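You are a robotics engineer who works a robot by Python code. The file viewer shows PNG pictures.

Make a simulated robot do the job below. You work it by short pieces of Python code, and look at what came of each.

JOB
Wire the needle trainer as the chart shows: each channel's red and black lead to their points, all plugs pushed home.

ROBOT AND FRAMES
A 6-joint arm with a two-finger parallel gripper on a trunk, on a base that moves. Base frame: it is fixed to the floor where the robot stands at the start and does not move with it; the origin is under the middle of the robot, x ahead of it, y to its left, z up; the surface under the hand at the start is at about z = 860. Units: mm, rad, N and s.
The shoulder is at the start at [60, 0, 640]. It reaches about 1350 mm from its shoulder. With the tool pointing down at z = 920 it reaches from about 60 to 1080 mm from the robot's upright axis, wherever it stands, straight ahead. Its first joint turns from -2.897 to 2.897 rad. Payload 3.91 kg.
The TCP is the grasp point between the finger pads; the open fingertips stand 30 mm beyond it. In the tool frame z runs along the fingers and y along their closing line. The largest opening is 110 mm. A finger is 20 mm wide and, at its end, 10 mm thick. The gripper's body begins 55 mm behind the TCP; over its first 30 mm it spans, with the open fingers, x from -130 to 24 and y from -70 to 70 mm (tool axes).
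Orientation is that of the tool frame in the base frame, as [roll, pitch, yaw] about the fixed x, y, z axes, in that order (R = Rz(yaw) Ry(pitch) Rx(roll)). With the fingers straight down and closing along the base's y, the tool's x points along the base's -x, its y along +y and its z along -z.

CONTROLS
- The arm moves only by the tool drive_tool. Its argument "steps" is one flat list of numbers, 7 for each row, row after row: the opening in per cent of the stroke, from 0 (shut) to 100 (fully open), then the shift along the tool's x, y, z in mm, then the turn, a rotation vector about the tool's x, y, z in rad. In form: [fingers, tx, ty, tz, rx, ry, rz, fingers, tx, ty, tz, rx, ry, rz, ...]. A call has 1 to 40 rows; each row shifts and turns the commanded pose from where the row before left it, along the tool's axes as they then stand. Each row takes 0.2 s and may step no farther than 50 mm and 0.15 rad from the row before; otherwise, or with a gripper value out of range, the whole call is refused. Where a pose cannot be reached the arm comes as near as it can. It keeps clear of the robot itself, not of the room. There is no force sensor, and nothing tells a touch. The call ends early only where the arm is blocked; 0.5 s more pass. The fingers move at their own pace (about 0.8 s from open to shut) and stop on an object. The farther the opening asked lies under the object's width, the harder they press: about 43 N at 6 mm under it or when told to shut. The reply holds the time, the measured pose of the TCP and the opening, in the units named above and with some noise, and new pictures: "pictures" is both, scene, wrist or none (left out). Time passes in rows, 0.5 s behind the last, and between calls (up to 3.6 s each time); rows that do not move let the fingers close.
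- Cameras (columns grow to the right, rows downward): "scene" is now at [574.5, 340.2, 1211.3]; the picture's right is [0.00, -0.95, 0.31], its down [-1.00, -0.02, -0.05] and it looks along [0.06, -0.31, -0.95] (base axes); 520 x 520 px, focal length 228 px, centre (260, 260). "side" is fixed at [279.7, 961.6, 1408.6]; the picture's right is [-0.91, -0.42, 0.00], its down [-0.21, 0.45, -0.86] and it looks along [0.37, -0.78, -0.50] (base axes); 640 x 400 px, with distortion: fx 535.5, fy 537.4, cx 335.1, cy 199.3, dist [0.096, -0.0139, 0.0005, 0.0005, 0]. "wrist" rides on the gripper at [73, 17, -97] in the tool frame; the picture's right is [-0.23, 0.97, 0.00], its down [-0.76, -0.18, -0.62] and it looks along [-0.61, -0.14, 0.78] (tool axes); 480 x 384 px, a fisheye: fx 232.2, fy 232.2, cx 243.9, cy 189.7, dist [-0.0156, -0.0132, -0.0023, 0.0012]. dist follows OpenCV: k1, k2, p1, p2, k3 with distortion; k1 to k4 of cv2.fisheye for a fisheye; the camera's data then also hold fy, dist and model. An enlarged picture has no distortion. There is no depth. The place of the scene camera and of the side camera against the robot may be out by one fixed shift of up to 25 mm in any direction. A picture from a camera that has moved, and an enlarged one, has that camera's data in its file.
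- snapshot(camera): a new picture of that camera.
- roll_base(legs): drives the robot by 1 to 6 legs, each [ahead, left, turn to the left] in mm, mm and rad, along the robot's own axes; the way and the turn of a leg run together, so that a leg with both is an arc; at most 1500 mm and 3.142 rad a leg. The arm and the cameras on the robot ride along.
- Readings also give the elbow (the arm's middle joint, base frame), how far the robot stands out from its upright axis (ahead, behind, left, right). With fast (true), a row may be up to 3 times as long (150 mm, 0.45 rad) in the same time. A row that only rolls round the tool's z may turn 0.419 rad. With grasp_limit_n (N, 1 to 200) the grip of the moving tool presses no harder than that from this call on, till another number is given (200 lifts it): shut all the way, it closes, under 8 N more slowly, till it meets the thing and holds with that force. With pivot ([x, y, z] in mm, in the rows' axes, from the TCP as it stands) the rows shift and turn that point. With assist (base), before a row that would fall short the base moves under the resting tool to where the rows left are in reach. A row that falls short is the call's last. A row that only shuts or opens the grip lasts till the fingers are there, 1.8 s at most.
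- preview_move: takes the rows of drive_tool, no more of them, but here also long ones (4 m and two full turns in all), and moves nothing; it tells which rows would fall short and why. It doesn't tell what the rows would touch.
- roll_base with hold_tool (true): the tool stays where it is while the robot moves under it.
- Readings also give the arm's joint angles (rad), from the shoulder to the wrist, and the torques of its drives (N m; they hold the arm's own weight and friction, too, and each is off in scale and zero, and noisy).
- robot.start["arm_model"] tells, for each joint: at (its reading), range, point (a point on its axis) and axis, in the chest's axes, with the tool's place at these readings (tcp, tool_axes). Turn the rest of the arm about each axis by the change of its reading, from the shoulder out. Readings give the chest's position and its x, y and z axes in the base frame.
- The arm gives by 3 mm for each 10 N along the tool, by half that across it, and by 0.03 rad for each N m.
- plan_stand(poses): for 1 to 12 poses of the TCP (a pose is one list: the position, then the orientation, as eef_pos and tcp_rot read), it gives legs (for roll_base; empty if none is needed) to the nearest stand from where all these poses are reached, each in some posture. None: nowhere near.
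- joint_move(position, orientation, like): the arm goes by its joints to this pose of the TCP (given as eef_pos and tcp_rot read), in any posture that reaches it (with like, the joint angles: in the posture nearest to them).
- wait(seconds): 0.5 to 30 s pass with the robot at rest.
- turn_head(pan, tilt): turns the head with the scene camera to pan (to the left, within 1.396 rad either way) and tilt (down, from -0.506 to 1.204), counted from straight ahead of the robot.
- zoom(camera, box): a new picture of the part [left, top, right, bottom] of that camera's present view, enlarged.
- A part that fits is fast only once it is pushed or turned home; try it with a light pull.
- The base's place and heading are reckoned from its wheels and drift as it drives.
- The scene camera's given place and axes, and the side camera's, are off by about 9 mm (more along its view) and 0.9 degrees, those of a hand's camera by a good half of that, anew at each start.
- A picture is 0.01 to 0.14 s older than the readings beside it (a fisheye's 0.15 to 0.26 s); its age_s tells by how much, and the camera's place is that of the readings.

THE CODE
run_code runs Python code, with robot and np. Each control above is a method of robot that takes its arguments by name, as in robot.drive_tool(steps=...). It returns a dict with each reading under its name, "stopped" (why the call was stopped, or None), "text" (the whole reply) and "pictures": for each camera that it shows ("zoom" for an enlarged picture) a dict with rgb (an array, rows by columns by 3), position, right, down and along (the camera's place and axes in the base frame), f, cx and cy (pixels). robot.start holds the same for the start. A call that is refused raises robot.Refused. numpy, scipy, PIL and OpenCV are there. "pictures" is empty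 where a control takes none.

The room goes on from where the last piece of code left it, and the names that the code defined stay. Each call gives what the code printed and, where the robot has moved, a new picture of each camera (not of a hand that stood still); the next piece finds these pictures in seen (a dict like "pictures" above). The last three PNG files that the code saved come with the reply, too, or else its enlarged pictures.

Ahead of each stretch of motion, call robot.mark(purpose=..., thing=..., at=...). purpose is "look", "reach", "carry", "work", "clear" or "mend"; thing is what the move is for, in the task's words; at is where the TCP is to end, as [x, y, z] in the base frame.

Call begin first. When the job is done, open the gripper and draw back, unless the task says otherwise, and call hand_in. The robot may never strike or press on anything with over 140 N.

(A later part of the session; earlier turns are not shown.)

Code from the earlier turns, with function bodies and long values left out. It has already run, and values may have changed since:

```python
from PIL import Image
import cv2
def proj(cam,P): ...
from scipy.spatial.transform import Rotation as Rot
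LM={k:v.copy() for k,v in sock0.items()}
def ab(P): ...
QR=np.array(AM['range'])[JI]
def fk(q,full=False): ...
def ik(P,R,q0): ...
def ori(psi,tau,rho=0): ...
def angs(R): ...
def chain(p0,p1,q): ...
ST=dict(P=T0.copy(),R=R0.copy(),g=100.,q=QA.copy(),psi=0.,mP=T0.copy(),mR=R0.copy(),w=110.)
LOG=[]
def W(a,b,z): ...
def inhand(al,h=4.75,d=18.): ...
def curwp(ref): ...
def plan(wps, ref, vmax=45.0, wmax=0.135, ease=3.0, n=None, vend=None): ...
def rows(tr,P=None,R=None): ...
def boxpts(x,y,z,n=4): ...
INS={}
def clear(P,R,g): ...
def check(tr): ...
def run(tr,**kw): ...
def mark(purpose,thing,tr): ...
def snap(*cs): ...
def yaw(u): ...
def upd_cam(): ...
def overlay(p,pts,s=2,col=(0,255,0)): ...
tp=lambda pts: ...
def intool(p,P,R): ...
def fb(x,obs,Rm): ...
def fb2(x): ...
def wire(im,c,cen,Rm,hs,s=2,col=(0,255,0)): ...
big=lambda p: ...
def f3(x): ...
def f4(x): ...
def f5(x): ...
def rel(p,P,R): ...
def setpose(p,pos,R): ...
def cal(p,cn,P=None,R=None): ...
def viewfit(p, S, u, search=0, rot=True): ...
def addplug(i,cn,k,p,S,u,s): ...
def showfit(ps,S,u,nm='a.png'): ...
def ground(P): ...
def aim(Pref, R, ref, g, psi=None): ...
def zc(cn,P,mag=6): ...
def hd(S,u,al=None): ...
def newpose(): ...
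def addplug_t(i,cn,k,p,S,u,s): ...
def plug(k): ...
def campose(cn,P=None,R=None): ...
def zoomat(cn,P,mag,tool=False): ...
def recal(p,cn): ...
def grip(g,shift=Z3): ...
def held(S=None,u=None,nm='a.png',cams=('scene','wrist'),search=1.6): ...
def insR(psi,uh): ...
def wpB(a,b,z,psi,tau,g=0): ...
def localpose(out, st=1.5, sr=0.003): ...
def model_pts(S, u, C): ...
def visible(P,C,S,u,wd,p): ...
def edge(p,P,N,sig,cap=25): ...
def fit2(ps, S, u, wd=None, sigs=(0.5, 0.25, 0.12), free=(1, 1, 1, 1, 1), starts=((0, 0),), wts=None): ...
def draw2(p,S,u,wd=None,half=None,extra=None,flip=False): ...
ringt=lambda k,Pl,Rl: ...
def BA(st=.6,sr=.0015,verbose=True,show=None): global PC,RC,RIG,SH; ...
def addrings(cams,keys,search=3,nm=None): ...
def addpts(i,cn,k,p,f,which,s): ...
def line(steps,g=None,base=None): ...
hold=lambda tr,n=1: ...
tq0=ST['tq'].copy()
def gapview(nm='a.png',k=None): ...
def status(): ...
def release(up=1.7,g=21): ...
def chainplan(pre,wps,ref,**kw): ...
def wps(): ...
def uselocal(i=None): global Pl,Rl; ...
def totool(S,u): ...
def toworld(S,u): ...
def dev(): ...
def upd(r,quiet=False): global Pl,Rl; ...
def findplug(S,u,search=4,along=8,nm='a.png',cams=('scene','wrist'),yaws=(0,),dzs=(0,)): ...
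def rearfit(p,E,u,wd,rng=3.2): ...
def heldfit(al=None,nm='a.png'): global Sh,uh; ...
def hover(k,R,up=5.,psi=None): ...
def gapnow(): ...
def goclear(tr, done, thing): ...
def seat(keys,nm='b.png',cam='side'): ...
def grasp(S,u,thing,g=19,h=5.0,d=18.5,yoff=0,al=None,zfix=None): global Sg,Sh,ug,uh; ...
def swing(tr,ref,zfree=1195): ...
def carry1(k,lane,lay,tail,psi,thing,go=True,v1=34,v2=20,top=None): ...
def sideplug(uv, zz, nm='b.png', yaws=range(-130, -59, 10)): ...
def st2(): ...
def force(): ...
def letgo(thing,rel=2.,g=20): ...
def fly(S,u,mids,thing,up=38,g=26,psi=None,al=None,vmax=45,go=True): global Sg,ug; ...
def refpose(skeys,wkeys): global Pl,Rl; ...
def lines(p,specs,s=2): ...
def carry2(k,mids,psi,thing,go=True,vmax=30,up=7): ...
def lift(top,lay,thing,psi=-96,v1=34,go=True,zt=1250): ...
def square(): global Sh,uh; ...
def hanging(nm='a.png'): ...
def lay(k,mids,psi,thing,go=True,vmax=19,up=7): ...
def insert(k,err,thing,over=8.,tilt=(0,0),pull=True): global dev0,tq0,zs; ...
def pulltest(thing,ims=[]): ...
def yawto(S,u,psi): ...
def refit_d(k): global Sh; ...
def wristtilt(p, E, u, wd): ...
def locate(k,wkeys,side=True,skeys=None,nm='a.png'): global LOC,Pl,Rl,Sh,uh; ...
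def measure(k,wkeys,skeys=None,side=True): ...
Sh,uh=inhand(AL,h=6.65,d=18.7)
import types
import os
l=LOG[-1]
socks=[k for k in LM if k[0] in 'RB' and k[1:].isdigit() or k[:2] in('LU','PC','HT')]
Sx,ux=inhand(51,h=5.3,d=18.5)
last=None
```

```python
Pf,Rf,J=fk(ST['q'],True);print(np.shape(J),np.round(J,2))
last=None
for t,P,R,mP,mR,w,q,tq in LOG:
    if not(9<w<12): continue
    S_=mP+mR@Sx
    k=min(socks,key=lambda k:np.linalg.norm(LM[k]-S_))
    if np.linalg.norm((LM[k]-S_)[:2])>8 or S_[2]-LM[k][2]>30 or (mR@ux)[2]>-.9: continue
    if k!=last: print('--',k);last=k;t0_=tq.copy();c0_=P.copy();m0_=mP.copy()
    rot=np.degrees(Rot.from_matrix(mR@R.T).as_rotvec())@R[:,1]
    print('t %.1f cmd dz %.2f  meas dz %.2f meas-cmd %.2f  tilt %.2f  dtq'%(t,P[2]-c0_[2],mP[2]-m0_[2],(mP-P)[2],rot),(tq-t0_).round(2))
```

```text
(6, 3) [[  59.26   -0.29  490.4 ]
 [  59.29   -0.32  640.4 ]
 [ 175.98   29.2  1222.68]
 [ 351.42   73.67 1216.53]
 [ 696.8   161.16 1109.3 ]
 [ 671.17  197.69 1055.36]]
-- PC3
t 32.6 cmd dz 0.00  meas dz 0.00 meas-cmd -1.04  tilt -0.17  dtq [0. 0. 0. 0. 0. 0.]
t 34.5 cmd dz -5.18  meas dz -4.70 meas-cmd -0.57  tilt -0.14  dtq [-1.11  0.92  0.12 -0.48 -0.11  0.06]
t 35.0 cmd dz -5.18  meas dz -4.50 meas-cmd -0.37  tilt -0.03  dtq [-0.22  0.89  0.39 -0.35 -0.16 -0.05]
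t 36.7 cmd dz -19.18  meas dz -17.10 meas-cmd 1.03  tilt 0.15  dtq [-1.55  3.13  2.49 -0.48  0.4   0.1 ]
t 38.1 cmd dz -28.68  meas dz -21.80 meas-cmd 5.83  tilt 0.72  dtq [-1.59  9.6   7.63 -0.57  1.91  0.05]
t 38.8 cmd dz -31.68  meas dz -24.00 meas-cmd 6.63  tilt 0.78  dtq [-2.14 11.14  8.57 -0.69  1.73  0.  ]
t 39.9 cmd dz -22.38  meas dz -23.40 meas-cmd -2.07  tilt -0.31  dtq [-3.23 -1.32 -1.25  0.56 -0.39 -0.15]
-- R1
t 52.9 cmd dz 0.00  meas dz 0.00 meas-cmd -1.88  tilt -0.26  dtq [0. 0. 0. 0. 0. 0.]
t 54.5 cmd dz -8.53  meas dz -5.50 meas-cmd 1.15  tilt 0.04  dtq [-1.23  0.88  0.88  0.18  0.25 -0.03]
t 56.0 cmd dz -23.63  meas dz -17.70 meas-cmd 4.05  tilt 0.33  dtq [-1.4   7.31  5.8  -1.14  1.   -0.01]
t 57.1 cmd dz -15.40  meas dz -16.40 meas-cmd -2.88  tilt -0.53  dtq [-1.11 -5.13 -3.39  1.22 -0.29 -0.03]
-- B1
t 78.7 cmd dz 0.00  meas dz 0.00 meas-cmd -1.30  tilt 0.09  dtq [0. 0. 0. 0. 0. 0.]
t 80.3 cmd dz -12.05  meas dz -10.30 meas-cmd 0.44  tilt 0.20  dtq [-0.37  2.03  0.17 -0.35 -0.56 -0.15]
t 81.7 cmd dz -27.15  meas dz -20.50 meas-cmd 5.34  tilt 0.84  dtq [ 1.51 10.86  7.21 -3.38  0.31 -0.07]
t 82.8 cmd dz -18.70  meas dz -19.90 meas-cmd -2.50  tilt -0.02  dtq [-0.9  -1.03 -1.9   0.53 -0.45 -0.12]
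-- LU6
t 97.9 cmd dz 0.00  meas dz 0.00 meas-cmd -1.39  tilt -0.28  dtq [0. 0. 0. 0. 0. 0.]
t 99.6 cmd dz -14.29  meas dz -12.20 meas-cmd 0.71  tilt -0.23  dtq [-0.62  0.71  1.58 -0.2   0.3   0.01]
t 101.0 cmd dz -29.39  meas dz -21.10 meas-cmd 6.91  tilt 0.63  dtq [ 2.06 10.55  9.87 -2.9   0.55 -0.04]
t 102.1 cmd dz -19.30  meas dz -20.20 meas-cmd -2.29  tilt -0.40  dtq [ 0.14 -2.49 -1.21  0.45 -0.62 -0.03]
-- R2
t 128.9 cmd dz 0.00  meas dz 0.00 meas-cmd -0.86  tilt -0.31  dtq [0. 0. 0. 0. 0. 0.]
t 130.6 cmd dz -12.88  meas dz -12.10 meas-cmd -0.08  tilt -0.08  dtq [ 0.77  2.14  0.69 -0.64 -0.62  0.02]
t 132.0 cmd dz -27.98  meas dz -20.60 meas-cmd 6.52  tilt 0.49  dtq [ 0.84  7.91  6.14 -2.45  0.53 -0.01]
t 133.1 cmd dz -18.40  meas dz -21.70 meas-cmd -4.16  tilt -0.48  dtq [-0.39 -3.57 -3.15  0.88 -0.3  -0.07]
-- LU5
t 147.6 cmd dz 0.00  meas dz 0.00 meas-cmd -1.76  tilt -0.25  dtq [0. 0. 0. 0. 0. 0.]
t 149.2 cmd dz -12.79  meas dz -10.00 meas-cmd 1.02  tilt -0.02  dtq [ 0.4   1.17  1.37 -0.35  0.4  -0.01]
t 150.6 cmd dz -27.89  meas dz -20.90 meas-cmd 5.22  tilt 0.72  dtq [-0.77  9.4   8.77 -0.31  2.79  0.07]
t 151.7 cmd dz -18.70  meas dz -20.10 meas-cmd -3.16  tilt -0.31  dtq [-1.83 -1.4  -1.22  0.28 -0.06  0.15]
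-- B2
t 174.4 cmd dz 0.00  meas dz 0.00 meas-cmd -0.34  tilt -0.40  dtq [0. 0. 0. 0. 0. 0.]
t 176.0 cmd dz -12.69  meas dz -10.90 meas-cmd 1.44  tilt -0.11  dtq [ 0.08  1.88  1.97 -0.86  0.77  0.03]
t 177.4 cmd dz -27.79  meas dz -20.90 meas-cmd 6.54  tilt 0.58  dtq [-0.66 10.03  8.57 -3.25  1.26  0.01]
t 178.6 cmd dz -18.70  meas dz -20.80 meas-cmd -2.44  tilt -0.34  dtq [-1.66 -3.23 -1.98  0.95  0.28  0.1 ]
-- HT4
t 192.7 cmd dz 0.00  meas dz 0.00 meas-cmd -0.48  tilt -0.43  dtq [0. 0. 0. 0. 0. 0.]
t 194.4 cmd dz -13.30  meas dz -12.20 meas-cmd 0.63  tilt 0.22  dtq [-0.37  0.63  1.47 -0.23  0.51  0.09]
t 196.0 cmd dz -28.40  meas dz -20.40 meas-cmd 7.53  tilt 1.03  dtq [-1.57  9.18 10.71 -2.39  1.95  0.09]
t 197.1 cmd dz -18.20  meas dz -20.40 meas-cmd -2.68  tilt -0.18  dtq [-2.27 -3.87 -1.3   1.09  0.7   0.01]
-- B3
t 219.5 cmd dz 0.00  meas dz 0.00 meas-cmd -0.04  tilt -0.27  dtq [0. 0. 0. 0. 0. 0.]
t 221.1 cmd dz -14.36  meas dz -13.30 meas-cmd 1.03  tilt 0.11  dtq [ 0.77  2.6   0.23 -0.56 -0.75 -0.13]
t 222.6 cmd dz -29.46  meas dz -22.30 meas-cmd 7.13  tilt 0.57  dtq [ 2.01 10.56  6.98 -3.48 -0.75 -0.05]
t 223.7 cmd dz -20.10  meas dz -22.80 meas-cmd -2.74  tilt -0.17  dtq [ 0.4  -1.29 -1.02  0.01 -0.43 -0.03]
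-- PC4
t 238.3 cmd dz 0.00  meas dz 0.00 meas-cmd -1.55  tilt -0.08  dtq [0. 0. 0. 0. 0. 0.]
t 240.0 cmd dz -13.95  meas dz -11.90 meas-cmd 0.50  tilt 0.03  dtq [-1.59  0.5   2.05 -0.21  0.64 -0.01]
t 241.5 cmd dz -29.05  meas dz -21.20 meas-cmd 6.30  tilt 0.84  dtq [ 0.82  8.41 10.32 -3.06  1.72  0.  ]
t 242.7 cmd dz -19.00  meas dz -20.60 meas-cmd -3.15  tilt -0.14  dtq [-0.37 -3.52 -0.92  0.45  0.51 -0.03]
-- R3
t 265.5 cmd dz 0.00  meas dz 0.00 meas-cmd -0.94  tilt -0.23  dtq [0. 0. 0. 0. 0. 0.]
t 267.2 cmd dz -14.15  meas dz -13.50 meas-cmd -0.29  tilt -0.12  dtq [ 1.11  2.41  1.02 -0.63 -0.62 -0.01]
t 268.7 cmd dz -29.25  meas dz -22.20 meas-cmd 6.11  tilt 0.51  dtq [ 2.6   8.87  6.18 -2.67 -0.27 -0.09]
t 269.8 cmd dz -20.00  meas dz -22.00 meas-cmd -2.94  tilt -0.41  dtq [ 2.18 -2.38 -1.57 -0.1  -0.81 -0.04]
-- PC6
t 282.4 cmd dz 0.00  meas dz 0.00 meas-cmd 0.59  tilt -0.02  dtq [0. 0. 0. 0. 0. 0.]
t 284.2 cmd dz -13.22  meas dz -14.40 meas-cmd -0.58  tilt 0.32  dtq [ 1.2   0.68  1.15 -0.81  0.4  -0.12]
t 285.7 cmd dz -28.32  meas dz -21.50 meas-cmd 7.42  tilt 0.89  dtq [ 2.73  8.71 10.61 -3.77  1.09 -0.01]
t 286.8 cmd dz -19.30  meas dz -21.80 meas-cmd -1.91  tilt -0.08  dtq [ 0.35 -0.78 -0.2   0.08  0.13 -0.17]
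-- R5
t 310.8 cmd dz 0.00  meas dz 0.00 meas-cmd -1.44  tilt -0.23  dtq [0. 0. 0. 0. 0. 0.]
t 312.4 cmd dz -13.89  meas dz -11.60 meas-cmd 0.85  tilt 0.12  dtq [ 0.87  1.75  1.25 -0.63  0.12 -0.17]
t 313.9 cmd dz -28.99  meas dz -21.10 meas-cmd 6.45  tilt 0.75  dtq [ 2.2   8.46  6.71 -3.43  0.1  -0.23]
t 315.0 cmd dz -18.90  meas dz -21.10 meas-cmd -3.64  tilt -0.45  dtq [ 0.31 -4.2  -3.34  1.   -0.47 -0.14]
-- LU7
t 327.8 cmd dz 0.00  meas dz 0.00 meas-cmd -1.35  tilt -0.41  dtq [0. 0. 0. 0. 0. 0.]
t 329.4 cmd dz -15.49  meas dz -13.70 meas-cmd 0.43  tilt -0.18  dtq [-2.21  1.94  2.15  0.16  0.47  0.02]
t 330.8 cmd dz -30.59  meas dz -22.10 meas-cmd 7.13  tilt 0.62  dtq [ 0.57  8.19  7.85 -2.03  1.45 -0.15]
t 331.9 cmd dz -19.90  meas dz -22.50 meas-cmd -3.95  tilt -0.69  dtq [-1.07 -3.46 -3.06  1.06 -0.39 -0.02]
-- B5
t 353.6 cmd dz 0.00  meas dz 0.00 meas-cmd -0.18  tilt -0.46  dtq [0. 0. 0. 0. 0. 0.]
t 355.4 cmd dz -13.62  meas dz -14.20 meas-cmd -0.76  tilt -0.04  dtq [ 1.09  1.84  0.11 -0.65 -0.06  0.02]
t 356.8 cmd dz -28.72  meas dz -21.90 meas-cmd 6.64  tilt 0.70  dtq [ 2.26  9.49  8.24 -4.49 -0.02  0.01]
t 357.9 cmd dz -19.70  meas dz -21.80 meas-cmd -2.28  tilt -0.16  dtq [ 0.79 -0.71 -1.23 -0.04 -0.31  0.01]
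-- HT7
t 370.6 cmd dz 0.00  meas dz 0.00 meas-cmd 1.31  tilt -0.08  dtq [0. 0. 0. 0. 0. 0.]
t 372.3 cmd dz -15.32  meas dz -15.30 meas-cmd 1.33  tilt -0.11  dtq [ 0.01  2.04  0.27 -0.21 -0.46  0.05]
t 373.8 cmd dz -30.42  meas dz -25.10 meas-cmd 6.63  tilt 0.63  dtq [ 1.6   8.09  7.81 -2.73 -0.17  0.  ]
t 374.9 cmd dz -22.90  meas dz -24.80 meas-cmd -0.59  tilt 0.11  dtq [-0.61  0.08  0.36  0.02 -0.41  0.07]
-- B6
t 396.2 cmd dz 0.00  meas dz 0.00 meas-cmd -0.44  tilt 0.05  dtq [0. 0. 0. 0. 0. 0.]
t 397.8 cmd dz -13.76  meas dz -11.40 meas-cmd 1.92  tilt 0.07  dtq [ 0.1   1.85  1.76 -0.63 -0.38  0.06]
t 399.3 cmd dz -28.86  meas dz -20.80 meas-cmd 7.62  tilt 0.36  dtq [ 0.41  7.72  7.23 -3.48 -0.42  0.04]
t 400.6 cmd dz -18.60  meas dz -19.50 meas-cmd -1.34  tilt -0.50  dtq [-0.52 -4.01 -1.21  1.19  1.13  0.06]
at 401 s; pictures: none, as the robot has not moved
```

```python
tr=hold(line([(0,0,z_) for z_ in(2,5,9,13,16.5,18.6)]))
mark('mend','black plug in channel 6',tr);run(tr,pictures='none')
print(ST['tq'])
err=measure('B6',['LU9','LU10','PC7'])
```

```text
t 402.1 tcp [625.8 269.3 967.5] meas-cmd [ 0.54 -2.05  0.26] rot [-0.1  -0.13 -0.14] w 10.8 stopped None
[ -0.64 -23.81 -15.4    1.38   0.76   0.54]
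[('s', 'B6', [-0.6, 1.7]), ('w', 'LU9', [0.2, 1.3]), ('w', 'LU10', [-0.2, 0.4]), ('w', 'PC7', [-0.7, 1.4])]
local corr [-0.37  0.18 -0.96] [-0.24 -0.12  0.22] res [0.3 1.7 0.7 1.1]
wrist only: h 5.37 d 18.83 y 0.11 pitch 1.0 yaw -0.7 rear 1.04 tilt 0.99
hand cameras only: tip-socket [-0.77 -0.47  6.77]
side score 1.03 offset [-0.03 -0.14  0.18]
scene 0.74 joint: h 5.40 d 18.74 y 0.08 pitch 1.1 yaw -0.7 res [0.3 0.  0.4 0.3 0.5 0.8]
tip-socket [-0.73 -0.54  6.8 ] axis deg [-0.11 -0.39]
at 402 s; pictures: scene, wrist, side, a.png
```

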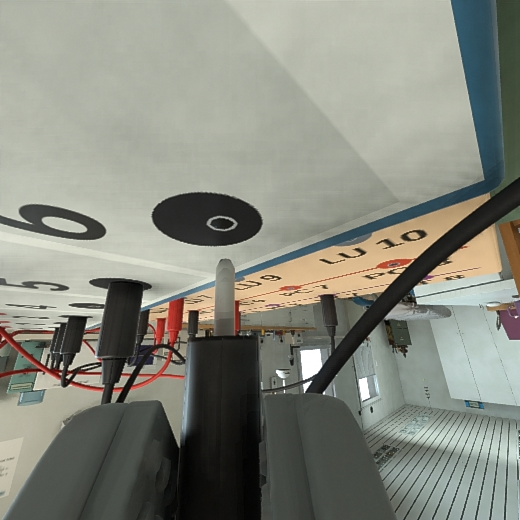

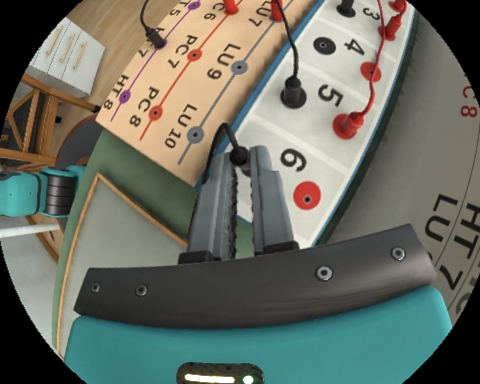

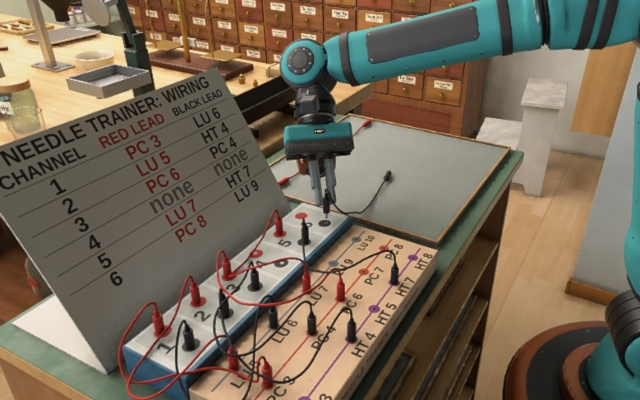

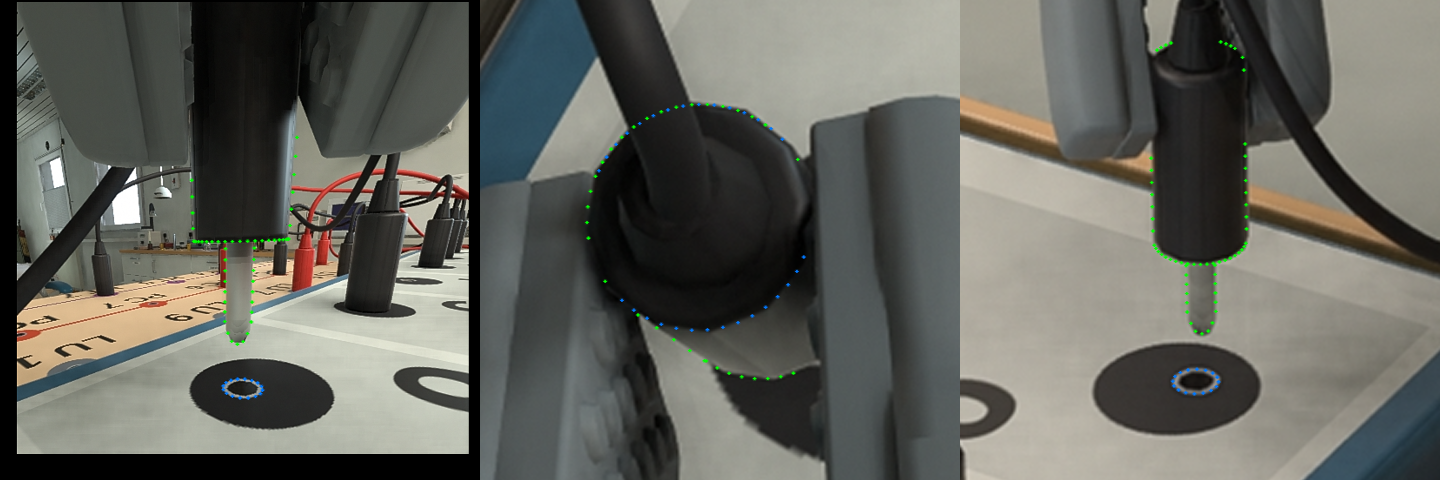

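```python
ok=insert('B6',err,'black plug in channel 6',over=11.5,tilt=(0,-.3),pull=False)
print(ok,ST['tq']-tq0)
```

```text
t 403.6 tcp [625.7 269.2 956.3] meas-cmd [-0.28 -2.43  2.95] rot [-0.24  0.04 -0.04] w 10.8 stopped None
   gap 9.79 give [-0.83 -0.38  2.69] force 2.4 N
t 405.0 tcp [626.9 268.8 945.9] meas-cmd [ 0.92 -2.83 11.15] rot [0.81 0.65 0.25] w 10.8 stopped None
   gap -0.15 give [ 0.37 -0.78 10.89] force 19.4 N
None [ 2.92 12.82  8.87 -5.53 -2.67 -0.17]
at 405 s; pictures: scene, wrist, side, c.png
```

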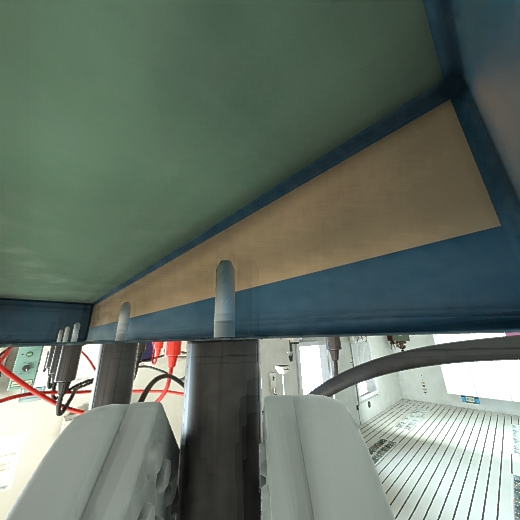

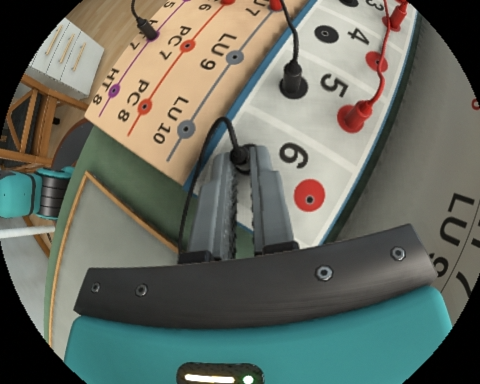

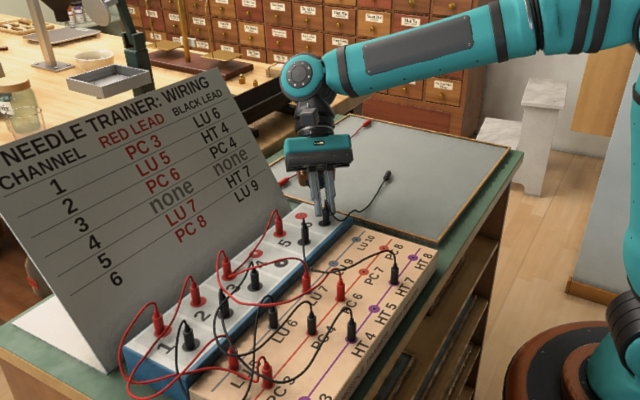

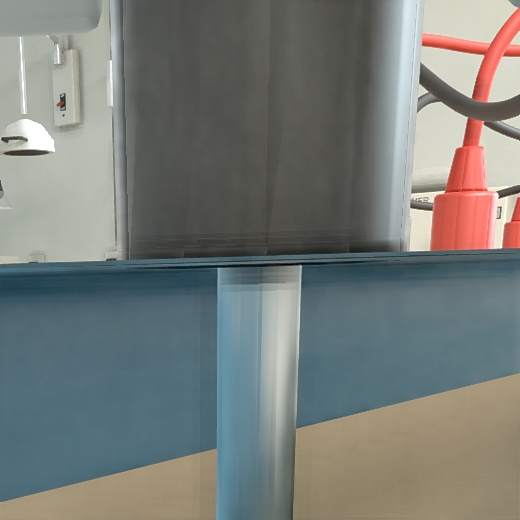

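```python
im0=gapview('c.png')
tr=hold(line([(0,0,13.8*f) for f in(.3,.6,.8,.92,1)]));mark('work','light pull on the black plug in channel 6',tr);run(tr,pictures='none');st2();print(ST['tq']-tq0)
im1=gapview('c.png');Image.fromarray(np.hstack([im0,im1])).save('c.png')
```

```text
t 406.5 tcp [625.7 270.  946.5] meas-cmd [-0.28 -1.63 -2.05] rot [-0.55  0.08  0.08] w 10.8 stopped None
   gap -0.10 give [-0.83  0.42 -2.31] force -6.6 N
[-0.24 -4.33 -3.02  1.38  0.16 -0.04]
at 406 s; pictures: scene, wrist, side, c.png
```

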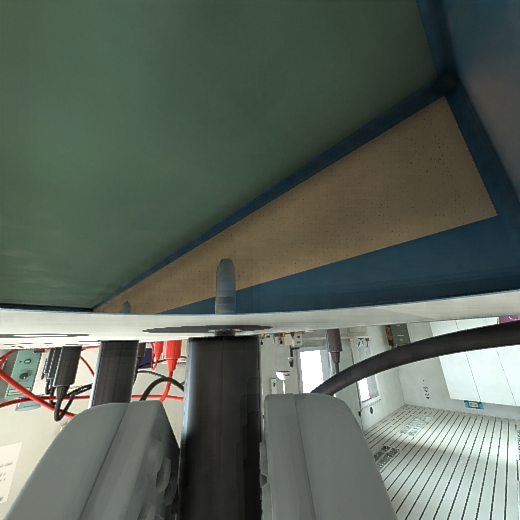

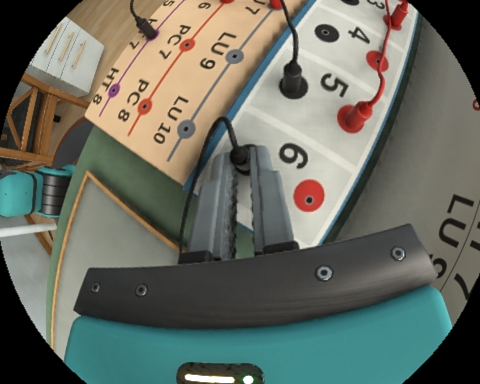

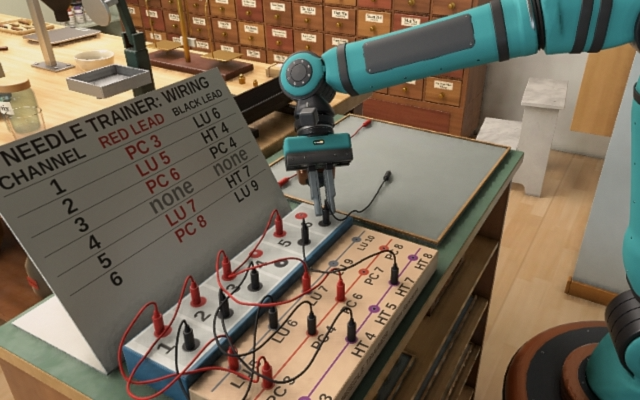

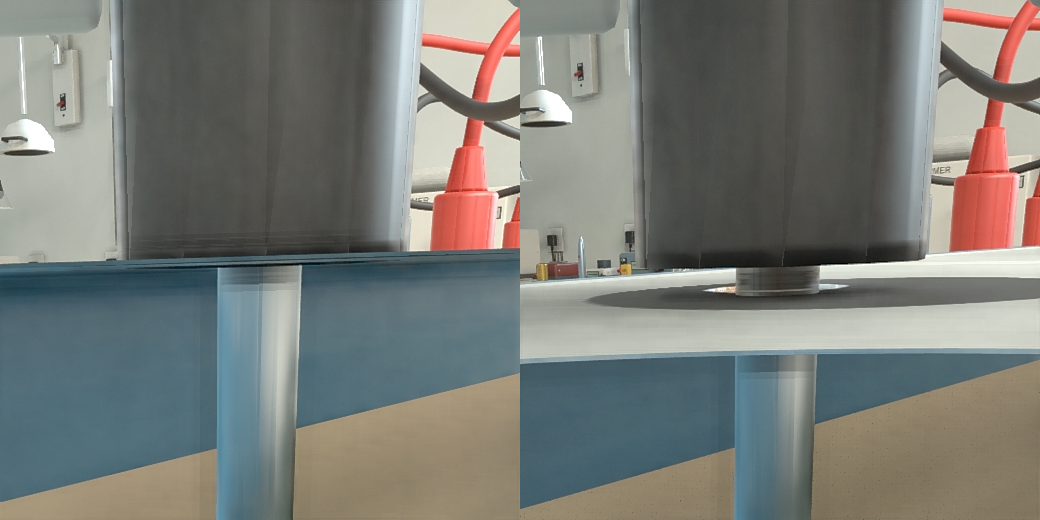

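```python
tr=hold(line([(0,0,1.2),(0,0,2.0)]));mark('mend','black plug in channel 6',tr);run(tr,pictures='none');st2();print(ST['tq']-tq0)
im2=gapview('c.png');Image.fromarray(np.hstack([im1,im2])).save('c.png')
```

```text
t 407.1 tcp [626.1 269.3 950.3] meas-cmd [ 0.12 -2.33 -0.25] rot [-0.57  0.01  0.05] w 10.8 stopped None
   gap 3.68 give [-0.43 -0.28 -0.51] force -6.3 N
[-0.8  -4.63 -2.35  1.66  0.38 -0.13]
at 407 s; pictures: scene, wrist, side, c.png
```

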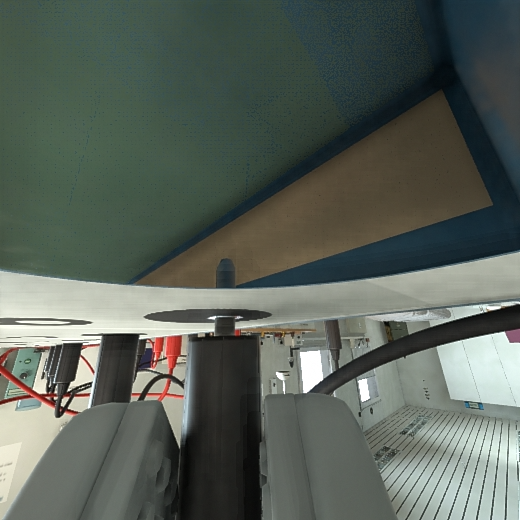

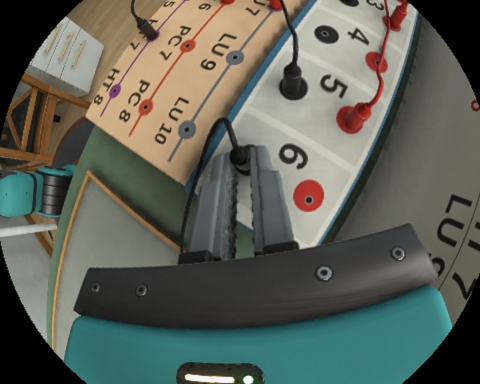

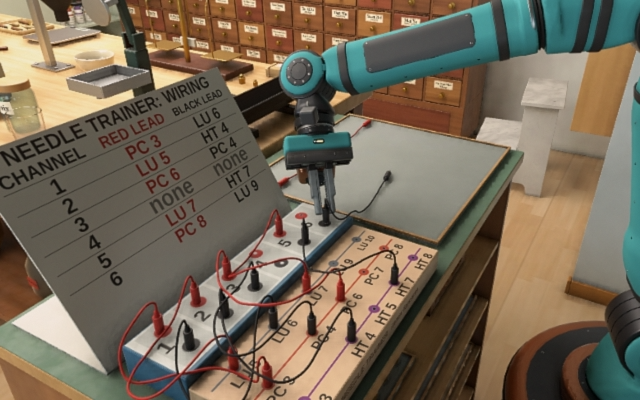

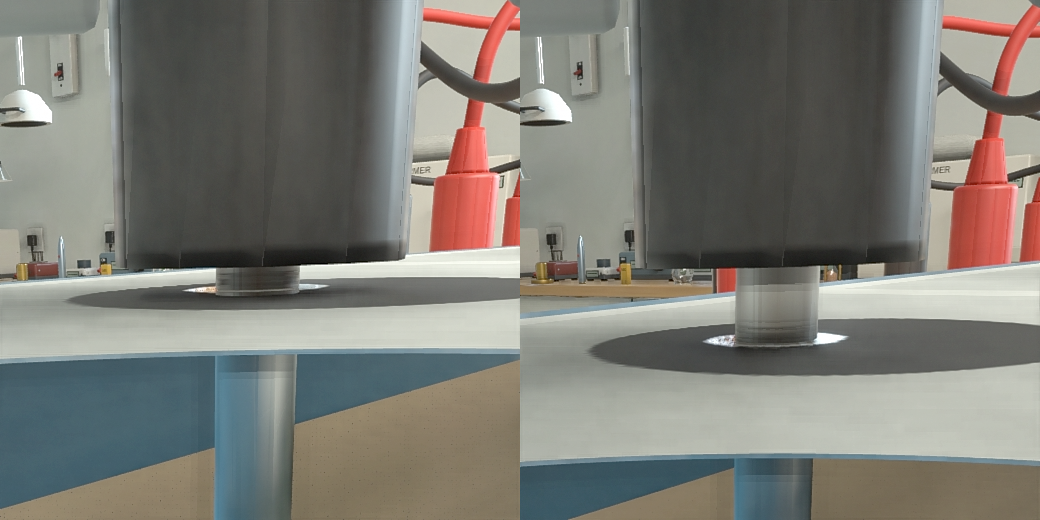

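```python
tr=hold(line([(0,0,-z_) for z_ in(2.5,5.5,8.5,11,12.6)]));mark('mend','black plug in channel 6',tr);run(tr,pictures='none');st2();im0=gapview('c.png')
def pull2(thing,up,im0):
    tr=hold(line([(0,0,up*f) for f in(.35,.7,.9,1)]));mark('work','light pull on the '+thing,tr);run(tr,pictures='none');st2();print((ST['tq']-tq0).round(2))
    Image.fromarray(np.hstack([im0,gapview('c.png')])).save('c.png')
pull2('black plug in channel 6',8.3+0.5,im0)
snap('side');Sf,uf=sideplug((387,177),871.8,yaws=range(-100,-59,10))
```

```text
t 408.4 tcp [627.  268.3 945. ] meas-cmd [ 1.02 -3.33  7.05] rot [ 0.59  0.27 -0.08] w 10.8 stopped None
   gap -1.20 give [ 0.47 -1.28  6.79] force 12.8 N
t 409.5 tcp [625.6 269.1 945.5] meas-cmd [-0.38 -2.53 -1.25] rot [-0.56  0.18  0.04] w 10.8 stopped None
   gap -1.08 give [-0.93 -0.48 -1.51] force -4.3 N
[-0.77 -3.02 -1.81  1.18  0.13 -0.14]
free plug [603.43   2.61 871.8 ] ab [600.48  59.68] yaw -82.4 score 0.75
at 410 s; pictures: scene, wrist, side, c.png, b.png
```

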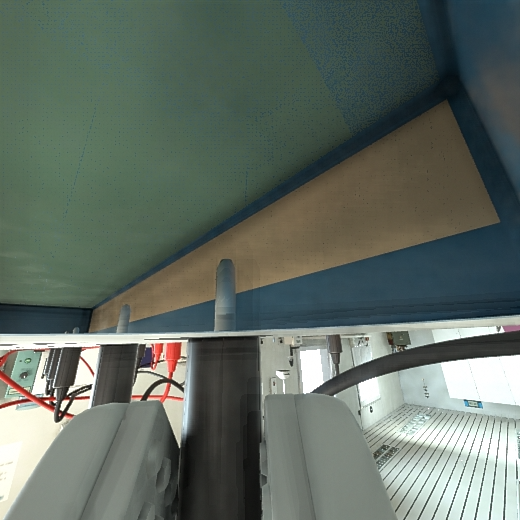

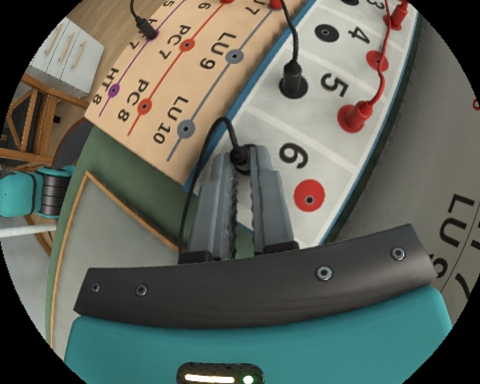

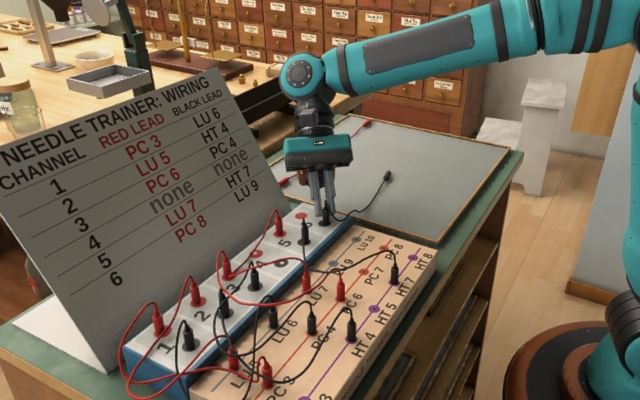

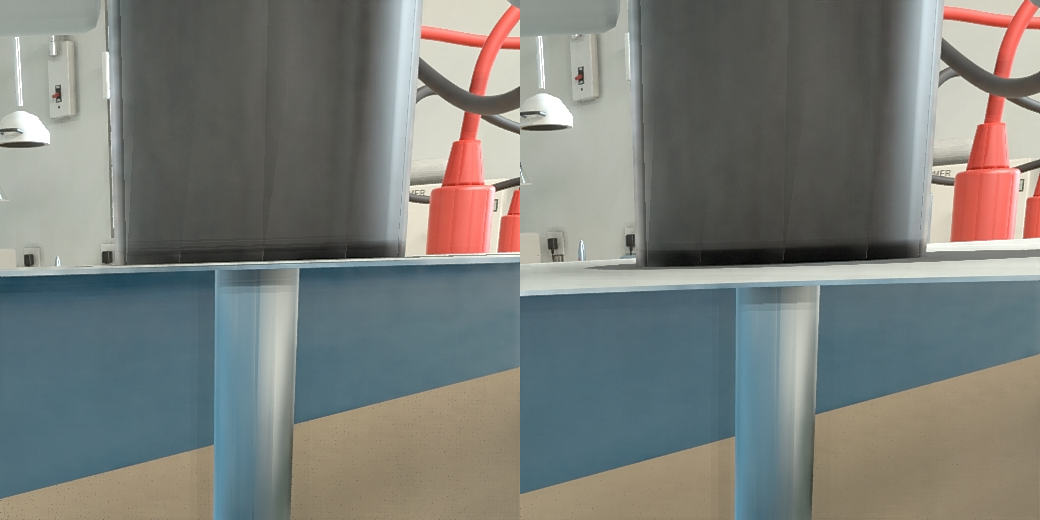

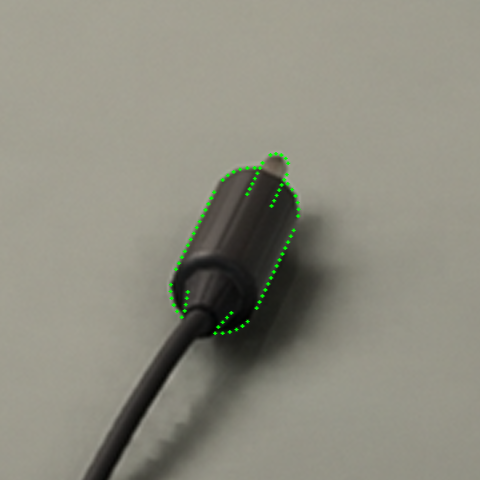

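```python
INS['B6']=1
letgo('black plug in channel 6')
S_,u_=yawto(Sf,uf,-91)
fly(S_,u_,[wpB(606,255,985,-64,14,24),wpB(606,130,965,-82,-30,26)],'free plug of channel 6 black lead',up=34,psi=-91,g=26)
snap('scene','wrist','side');seat(['B6'])
S,u=findplug(Sf,uf,search=4,along=6,yaws=(-4,0,4),dzs=(-1.5,0))
```

```text
t 411.4 tcp [633.6 258.2 982.9] meas-cmd [ 0.1  -2.83  0.94] rot [ 0.13 -0.07 -0.02] w 22.6 stopped None
18 rows; max step 28.4 mm 0.133 rad; joint margin 0.38 at (0, 4); max dq 0.12 {'body': (56.3, 0), 'head': (37.9, 0), 'cam': (46.6, 17), 'wrist': (42.3, 0), 'fing': (21.0, 0)}
t 415.0 tcp [603.2  38.8 927.5] meas-cmd [ 1.19 -1.18  0.05] rot [ 0.01 -0.02 -0.05] w 28.5 stopped None
B6 shoulder above ring -0.2 (side -0.0, score 0.85)
plug [604.15   2.85 869.61] ab [601.17  59.98] yaw -82.5 pitch 0.2 score 0.71 mid z 869.55 | h -31.30 d 18.92 y -0.64 pitch 0.2 yaw 8.5
at 415 s; pictures: scene, wrist, side, b.png, a.png
```

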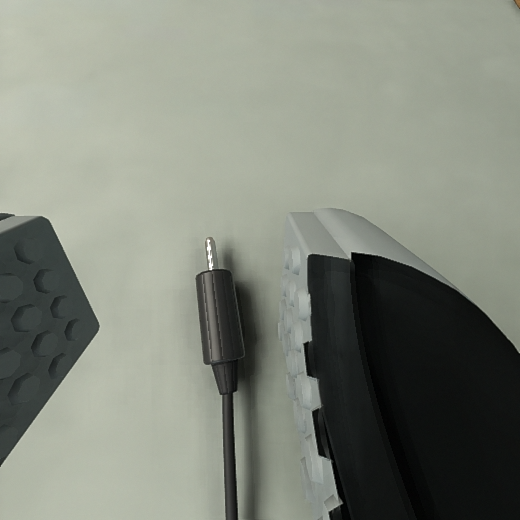

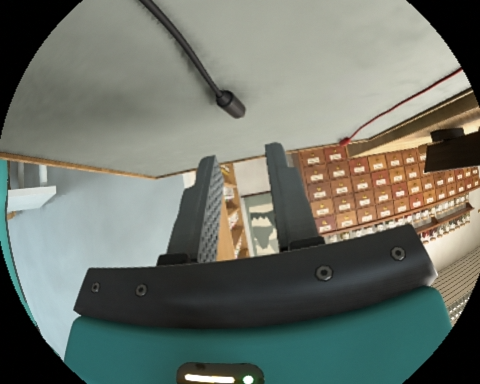

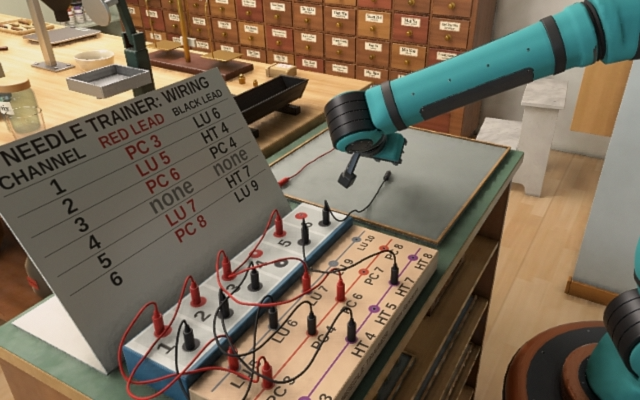

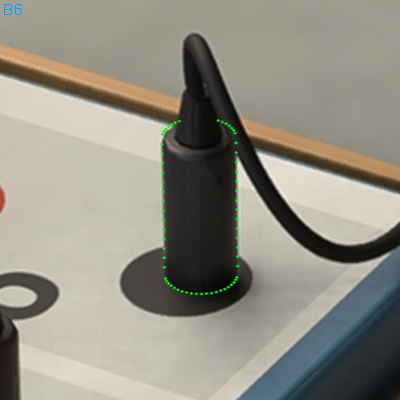

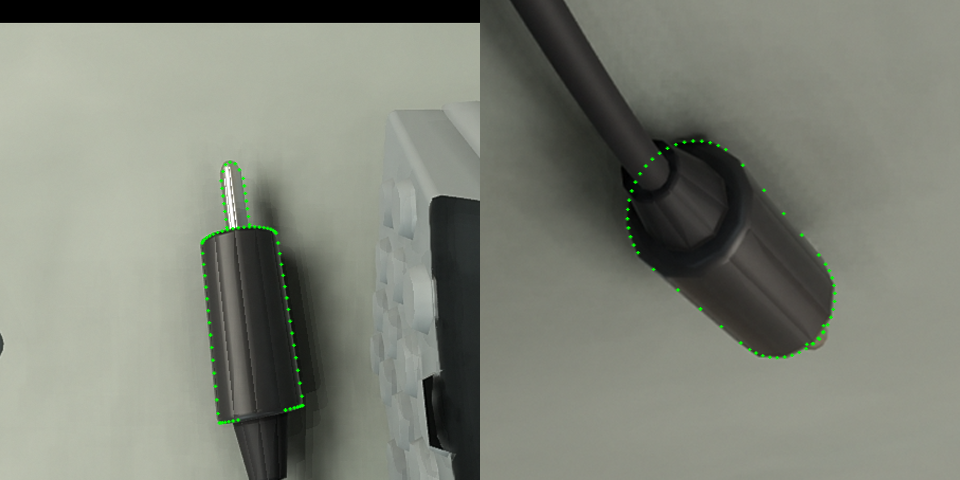

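```python
grasp(*yawto(S+[0,0,.7],u,-90),'free plug of channel 6 black lead',g=21,h=4.7);square()
print(ST['w']);assert 9.7<ST['w']<11.6
mids=[(596,90,965,-92,-33),(575,190,1060,-95,-6),(545,320,1125,-99,21),(522,435,1130,-102,36),(516,485,1075,-102,None),(519,468,1002,-102,None),(524,428,948,-102,None)]
tr=carry2('LU9',mids,-102,'black plug to LU9',go=False,vmax=34)
```

```text
6 rows; max step 9.8 mm 0.008 rad; joint margin 0.43 at (0, 4); max dq 0.02 {'body': (42.0, 5), 'head': (93.0, 5), 'cam': (11.3, 5), 'wrist': (62.5, 5), 'fing': (-0.6, 5)}
t 417.6 tcp [600.9  36.5 893.7] meas-cmd [ 0.16 -2.9   1.56] rot [-0.33  0.14  0.04] w 10.7 stopped None
rear h 4.70 d 18.50 y 0.23 pitch -0.0 yaw 0.0 0.85 
held h 4.92 d 18.48 y -0.01 pitch 1.5 yaw -1.5 0.80
10.7
29 rows; max step 33.5 mm 0.120 rad; joint margin 0.36 at (8, 4); max dq 0.11 {'body': (30.7, 28), 'head': (29.7, 26), 'cam': (16.4, 0), 'wrist': (67.1, 0), 'fing': (3.5, 0)}
at 418 s; pictures: scene, wrist, side, a.png
```

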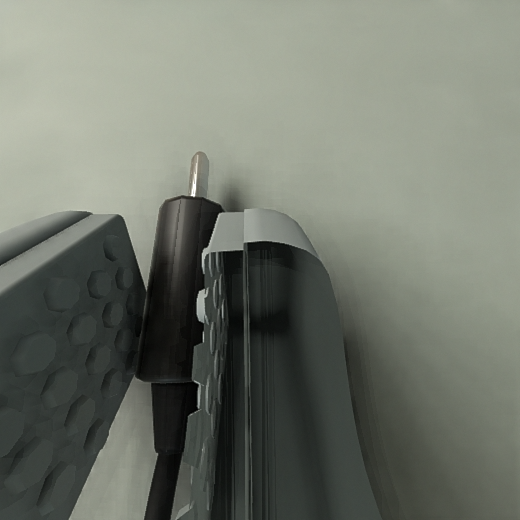

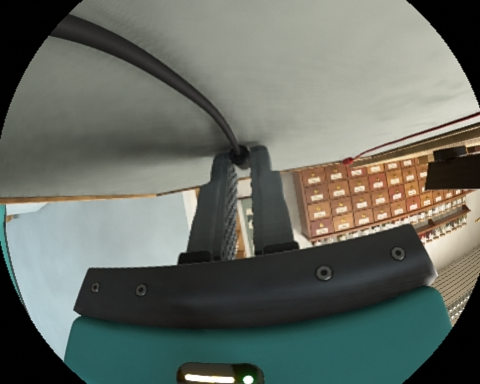

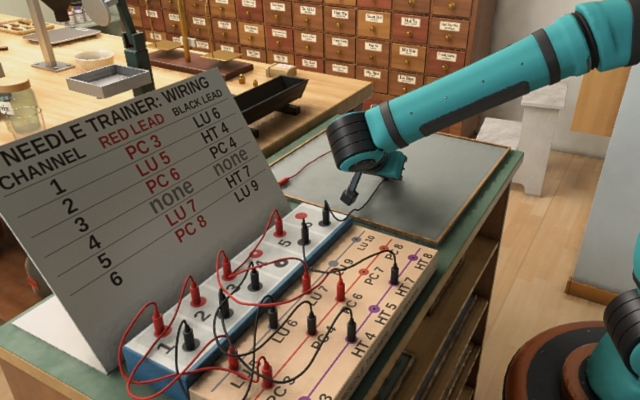

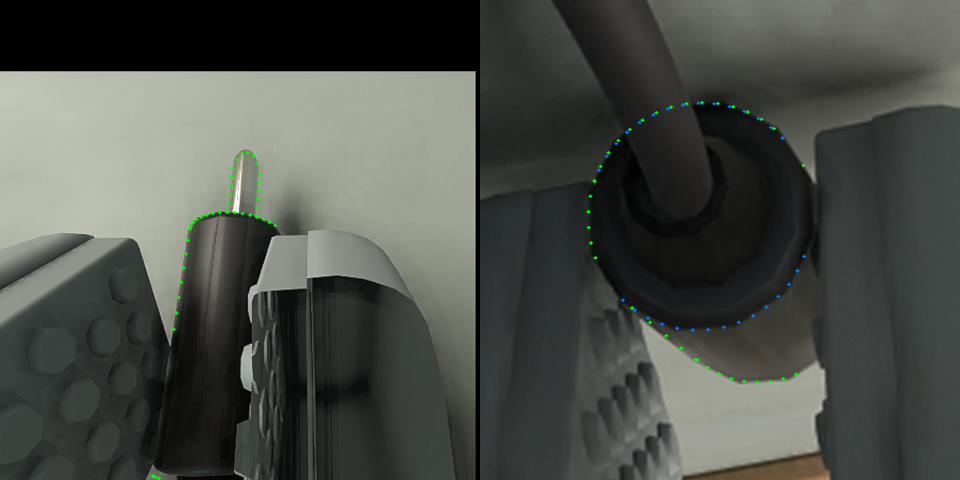

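```python
for ps_ in(-98,-102,-106,-110,-115):
    R_=insR(ps_,uh);P_=LM['LU9']-R_@Sh;q_,e_=ik(P_,R_,np.array([-0.48,0.19,1.62,0.68,1.11,1.76]))
    print(ps_,angs(R_),{k:round(float(v),1) for k,v in clear(P_,R_,20).items()},np.min([q_-QR[:,0],QR[:,1]-q_],axis=0).min().round(2))
```

```text
-98 [-98.    40.46   0.  ] {'body': 11.2, 'head': 10.6, 'cam': 108.5, 'wrist': 103.5, 'fing': 5.3} 0.56
-102 [-102.     40.46    0.  ] {'body': 12.1, 'head': 10.6, 'cam': 109.1, 'wrist': 106.5, 'fing': 5.3} 0.54
-106 [-106.     40.46    0.  ] {'body': 15.9, 'head': 10.6, 'cam': 109.7, 'wrist': 109.7, 'fing': 5.3} 0.53
-110 [-110.     40.46    0.  ] {'body': 21.2, 'head': 10.6, 'cam': 110.4, 'wrist': 113.4, 'fing': 5.3} 0.52
-115 [-115.     40.46    0.  ] {'body': 27.3, 'head': 10.6, 'cam': 111.3, 'wrist': 118.4, 'fing': 5.3} 0.5
at 418 s; pictures: none, as the robot has not moved
```

```python
mids=[(596,90,965,-92,-33),(575,190,1060,-96,-6),(545,320,1125,-102,21),(522,432,1130,-108,36),(518,480,1075,-110,None),(521,464,1002,-110,None),(525,427,948,-110,None)]
tr=carry2('LU9',mids,-110,'black plug to LU9',vmax=34)
err=measure('LU9',['PC7','B4'])
```

```text
29 rows; max step 33.2 mm 0.119 rad; joint margin 0.35 at (8, 4); max dq 0.11 {'body': (34.8, 26), 'head': (29.7, 28), 'cam': (16.3, 0), 'wrist': (67.0, 0), 'fing': (3.4, 0)}
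t 423.6 tcp [556.7 348.5 950.5] meas-cmd [ 1.99 -1.02 -0.14] rot [-0.01  0.19  0.02] w 10.6 stopped None
[('s', 'LU9', [2.0, 1.9]), ('w', 'PC7', [0.6, 0.9]), ('w', 'B4', [0.8, 0.9])]
local corr [-1.1  -0.62 -0.76] [ 0.03 -0.17 -0.07] res [1.  1.4 1.8]
wrist only: h 4.89 d 18.48 y 0.04 pitch 2.1 yaw 0.0 rear 0.73 tilt 0.48
hand cameras only: tip-socket [0.51 1.34 5.34]
side score 0.80 offset [0.41 0.09 0.13]
scene 0.99 joint: h 4.94 d 17.83 y 0.10 pitch 1.8 yaw -0.2 res [0.3 0.8 0.1 0.7 1.2 0.9]
tip-socket [0.65 1.38 5.33] axis deg [-0.19  0.07]
at 424 s; pictures: scene, wrist, side, a.png
```

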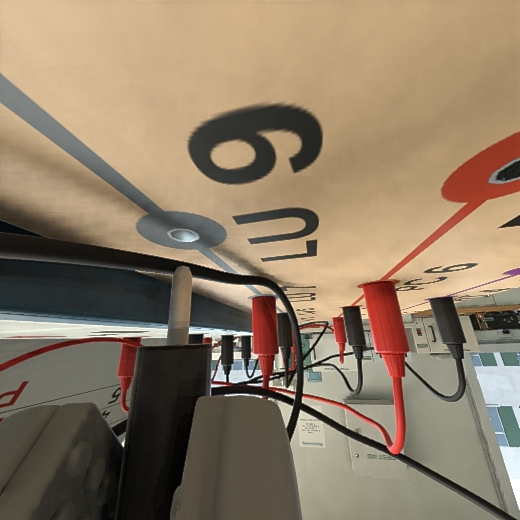

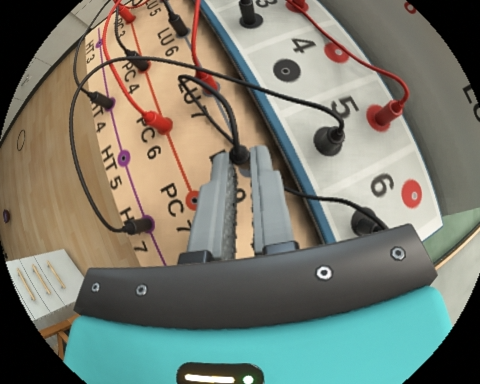

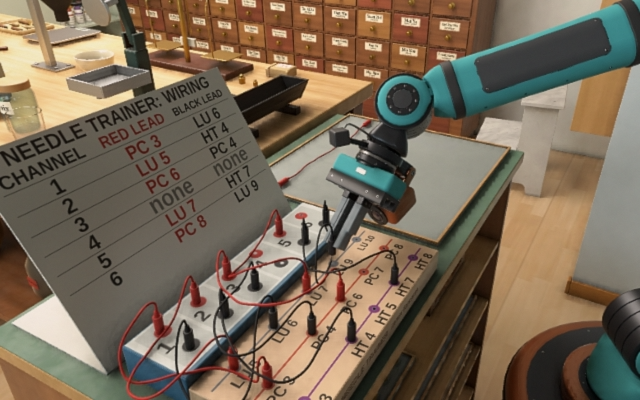

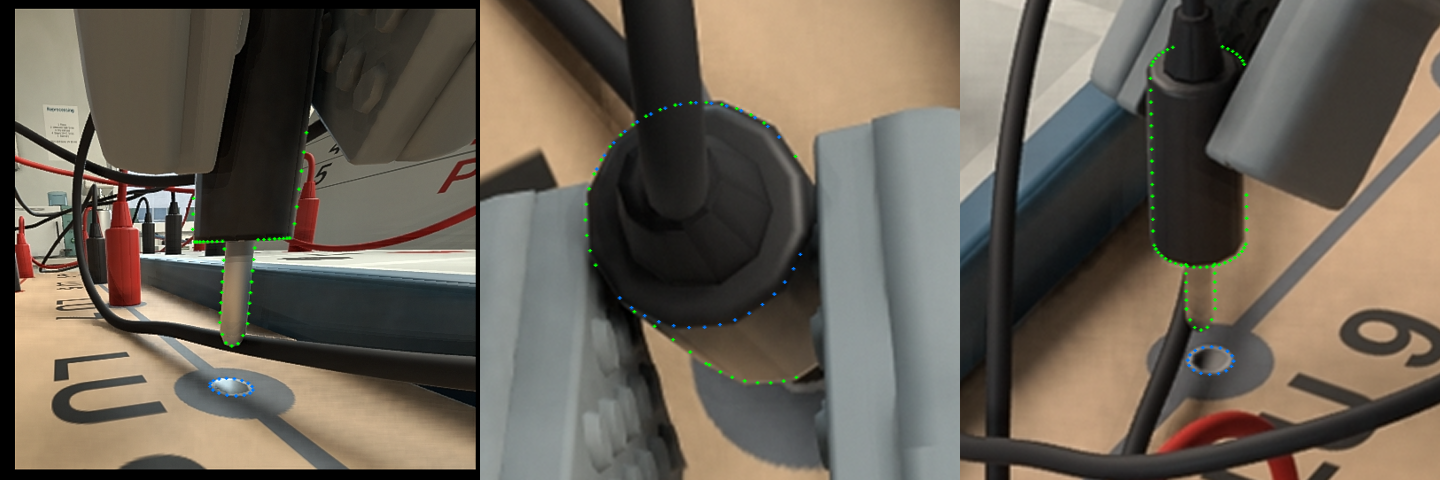

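```python
snap('scene','wrist','side')
C=LM['LU9']+[0,0,6]
pS_=zc('side',C);pC_=zoomat('scene',C,1.3,False)
Image.fromarray(np.hstack([cv2.resize(pC_['rgb'],(780,780),interpolation=cv2.INTER_CUBIC),cv2.resize(pS_['rgb'],(int(pS_['rgb'].shape[1]*780/pS_['rgb'].shape[0]),780),interpolation=cv2.INTER_CUBIC)])).save('a.png')
print(pC_['rgb'].shape,pS_['rgb'].shape,proj(pC_,LM['LU9']),proj(pS_,LM['LU9']),pC_['position'],ab(pC_['position']))
pW_=zoomat('wrist',C,2.5,False);Image.fromarray(cv2.resize(pW_['rgb'],None,fx=2,fy=2,interpolation=cv2.INTER_CUBIC)).save('b.png')
```

```text
(520, 520, 3) (397, 640, 3) [[242.97 220.15]] [[319.77 217.64]] [538.79 335.13 915.86] [504.67 384.59 915.86]
at 424 s; pictures: b.png
```

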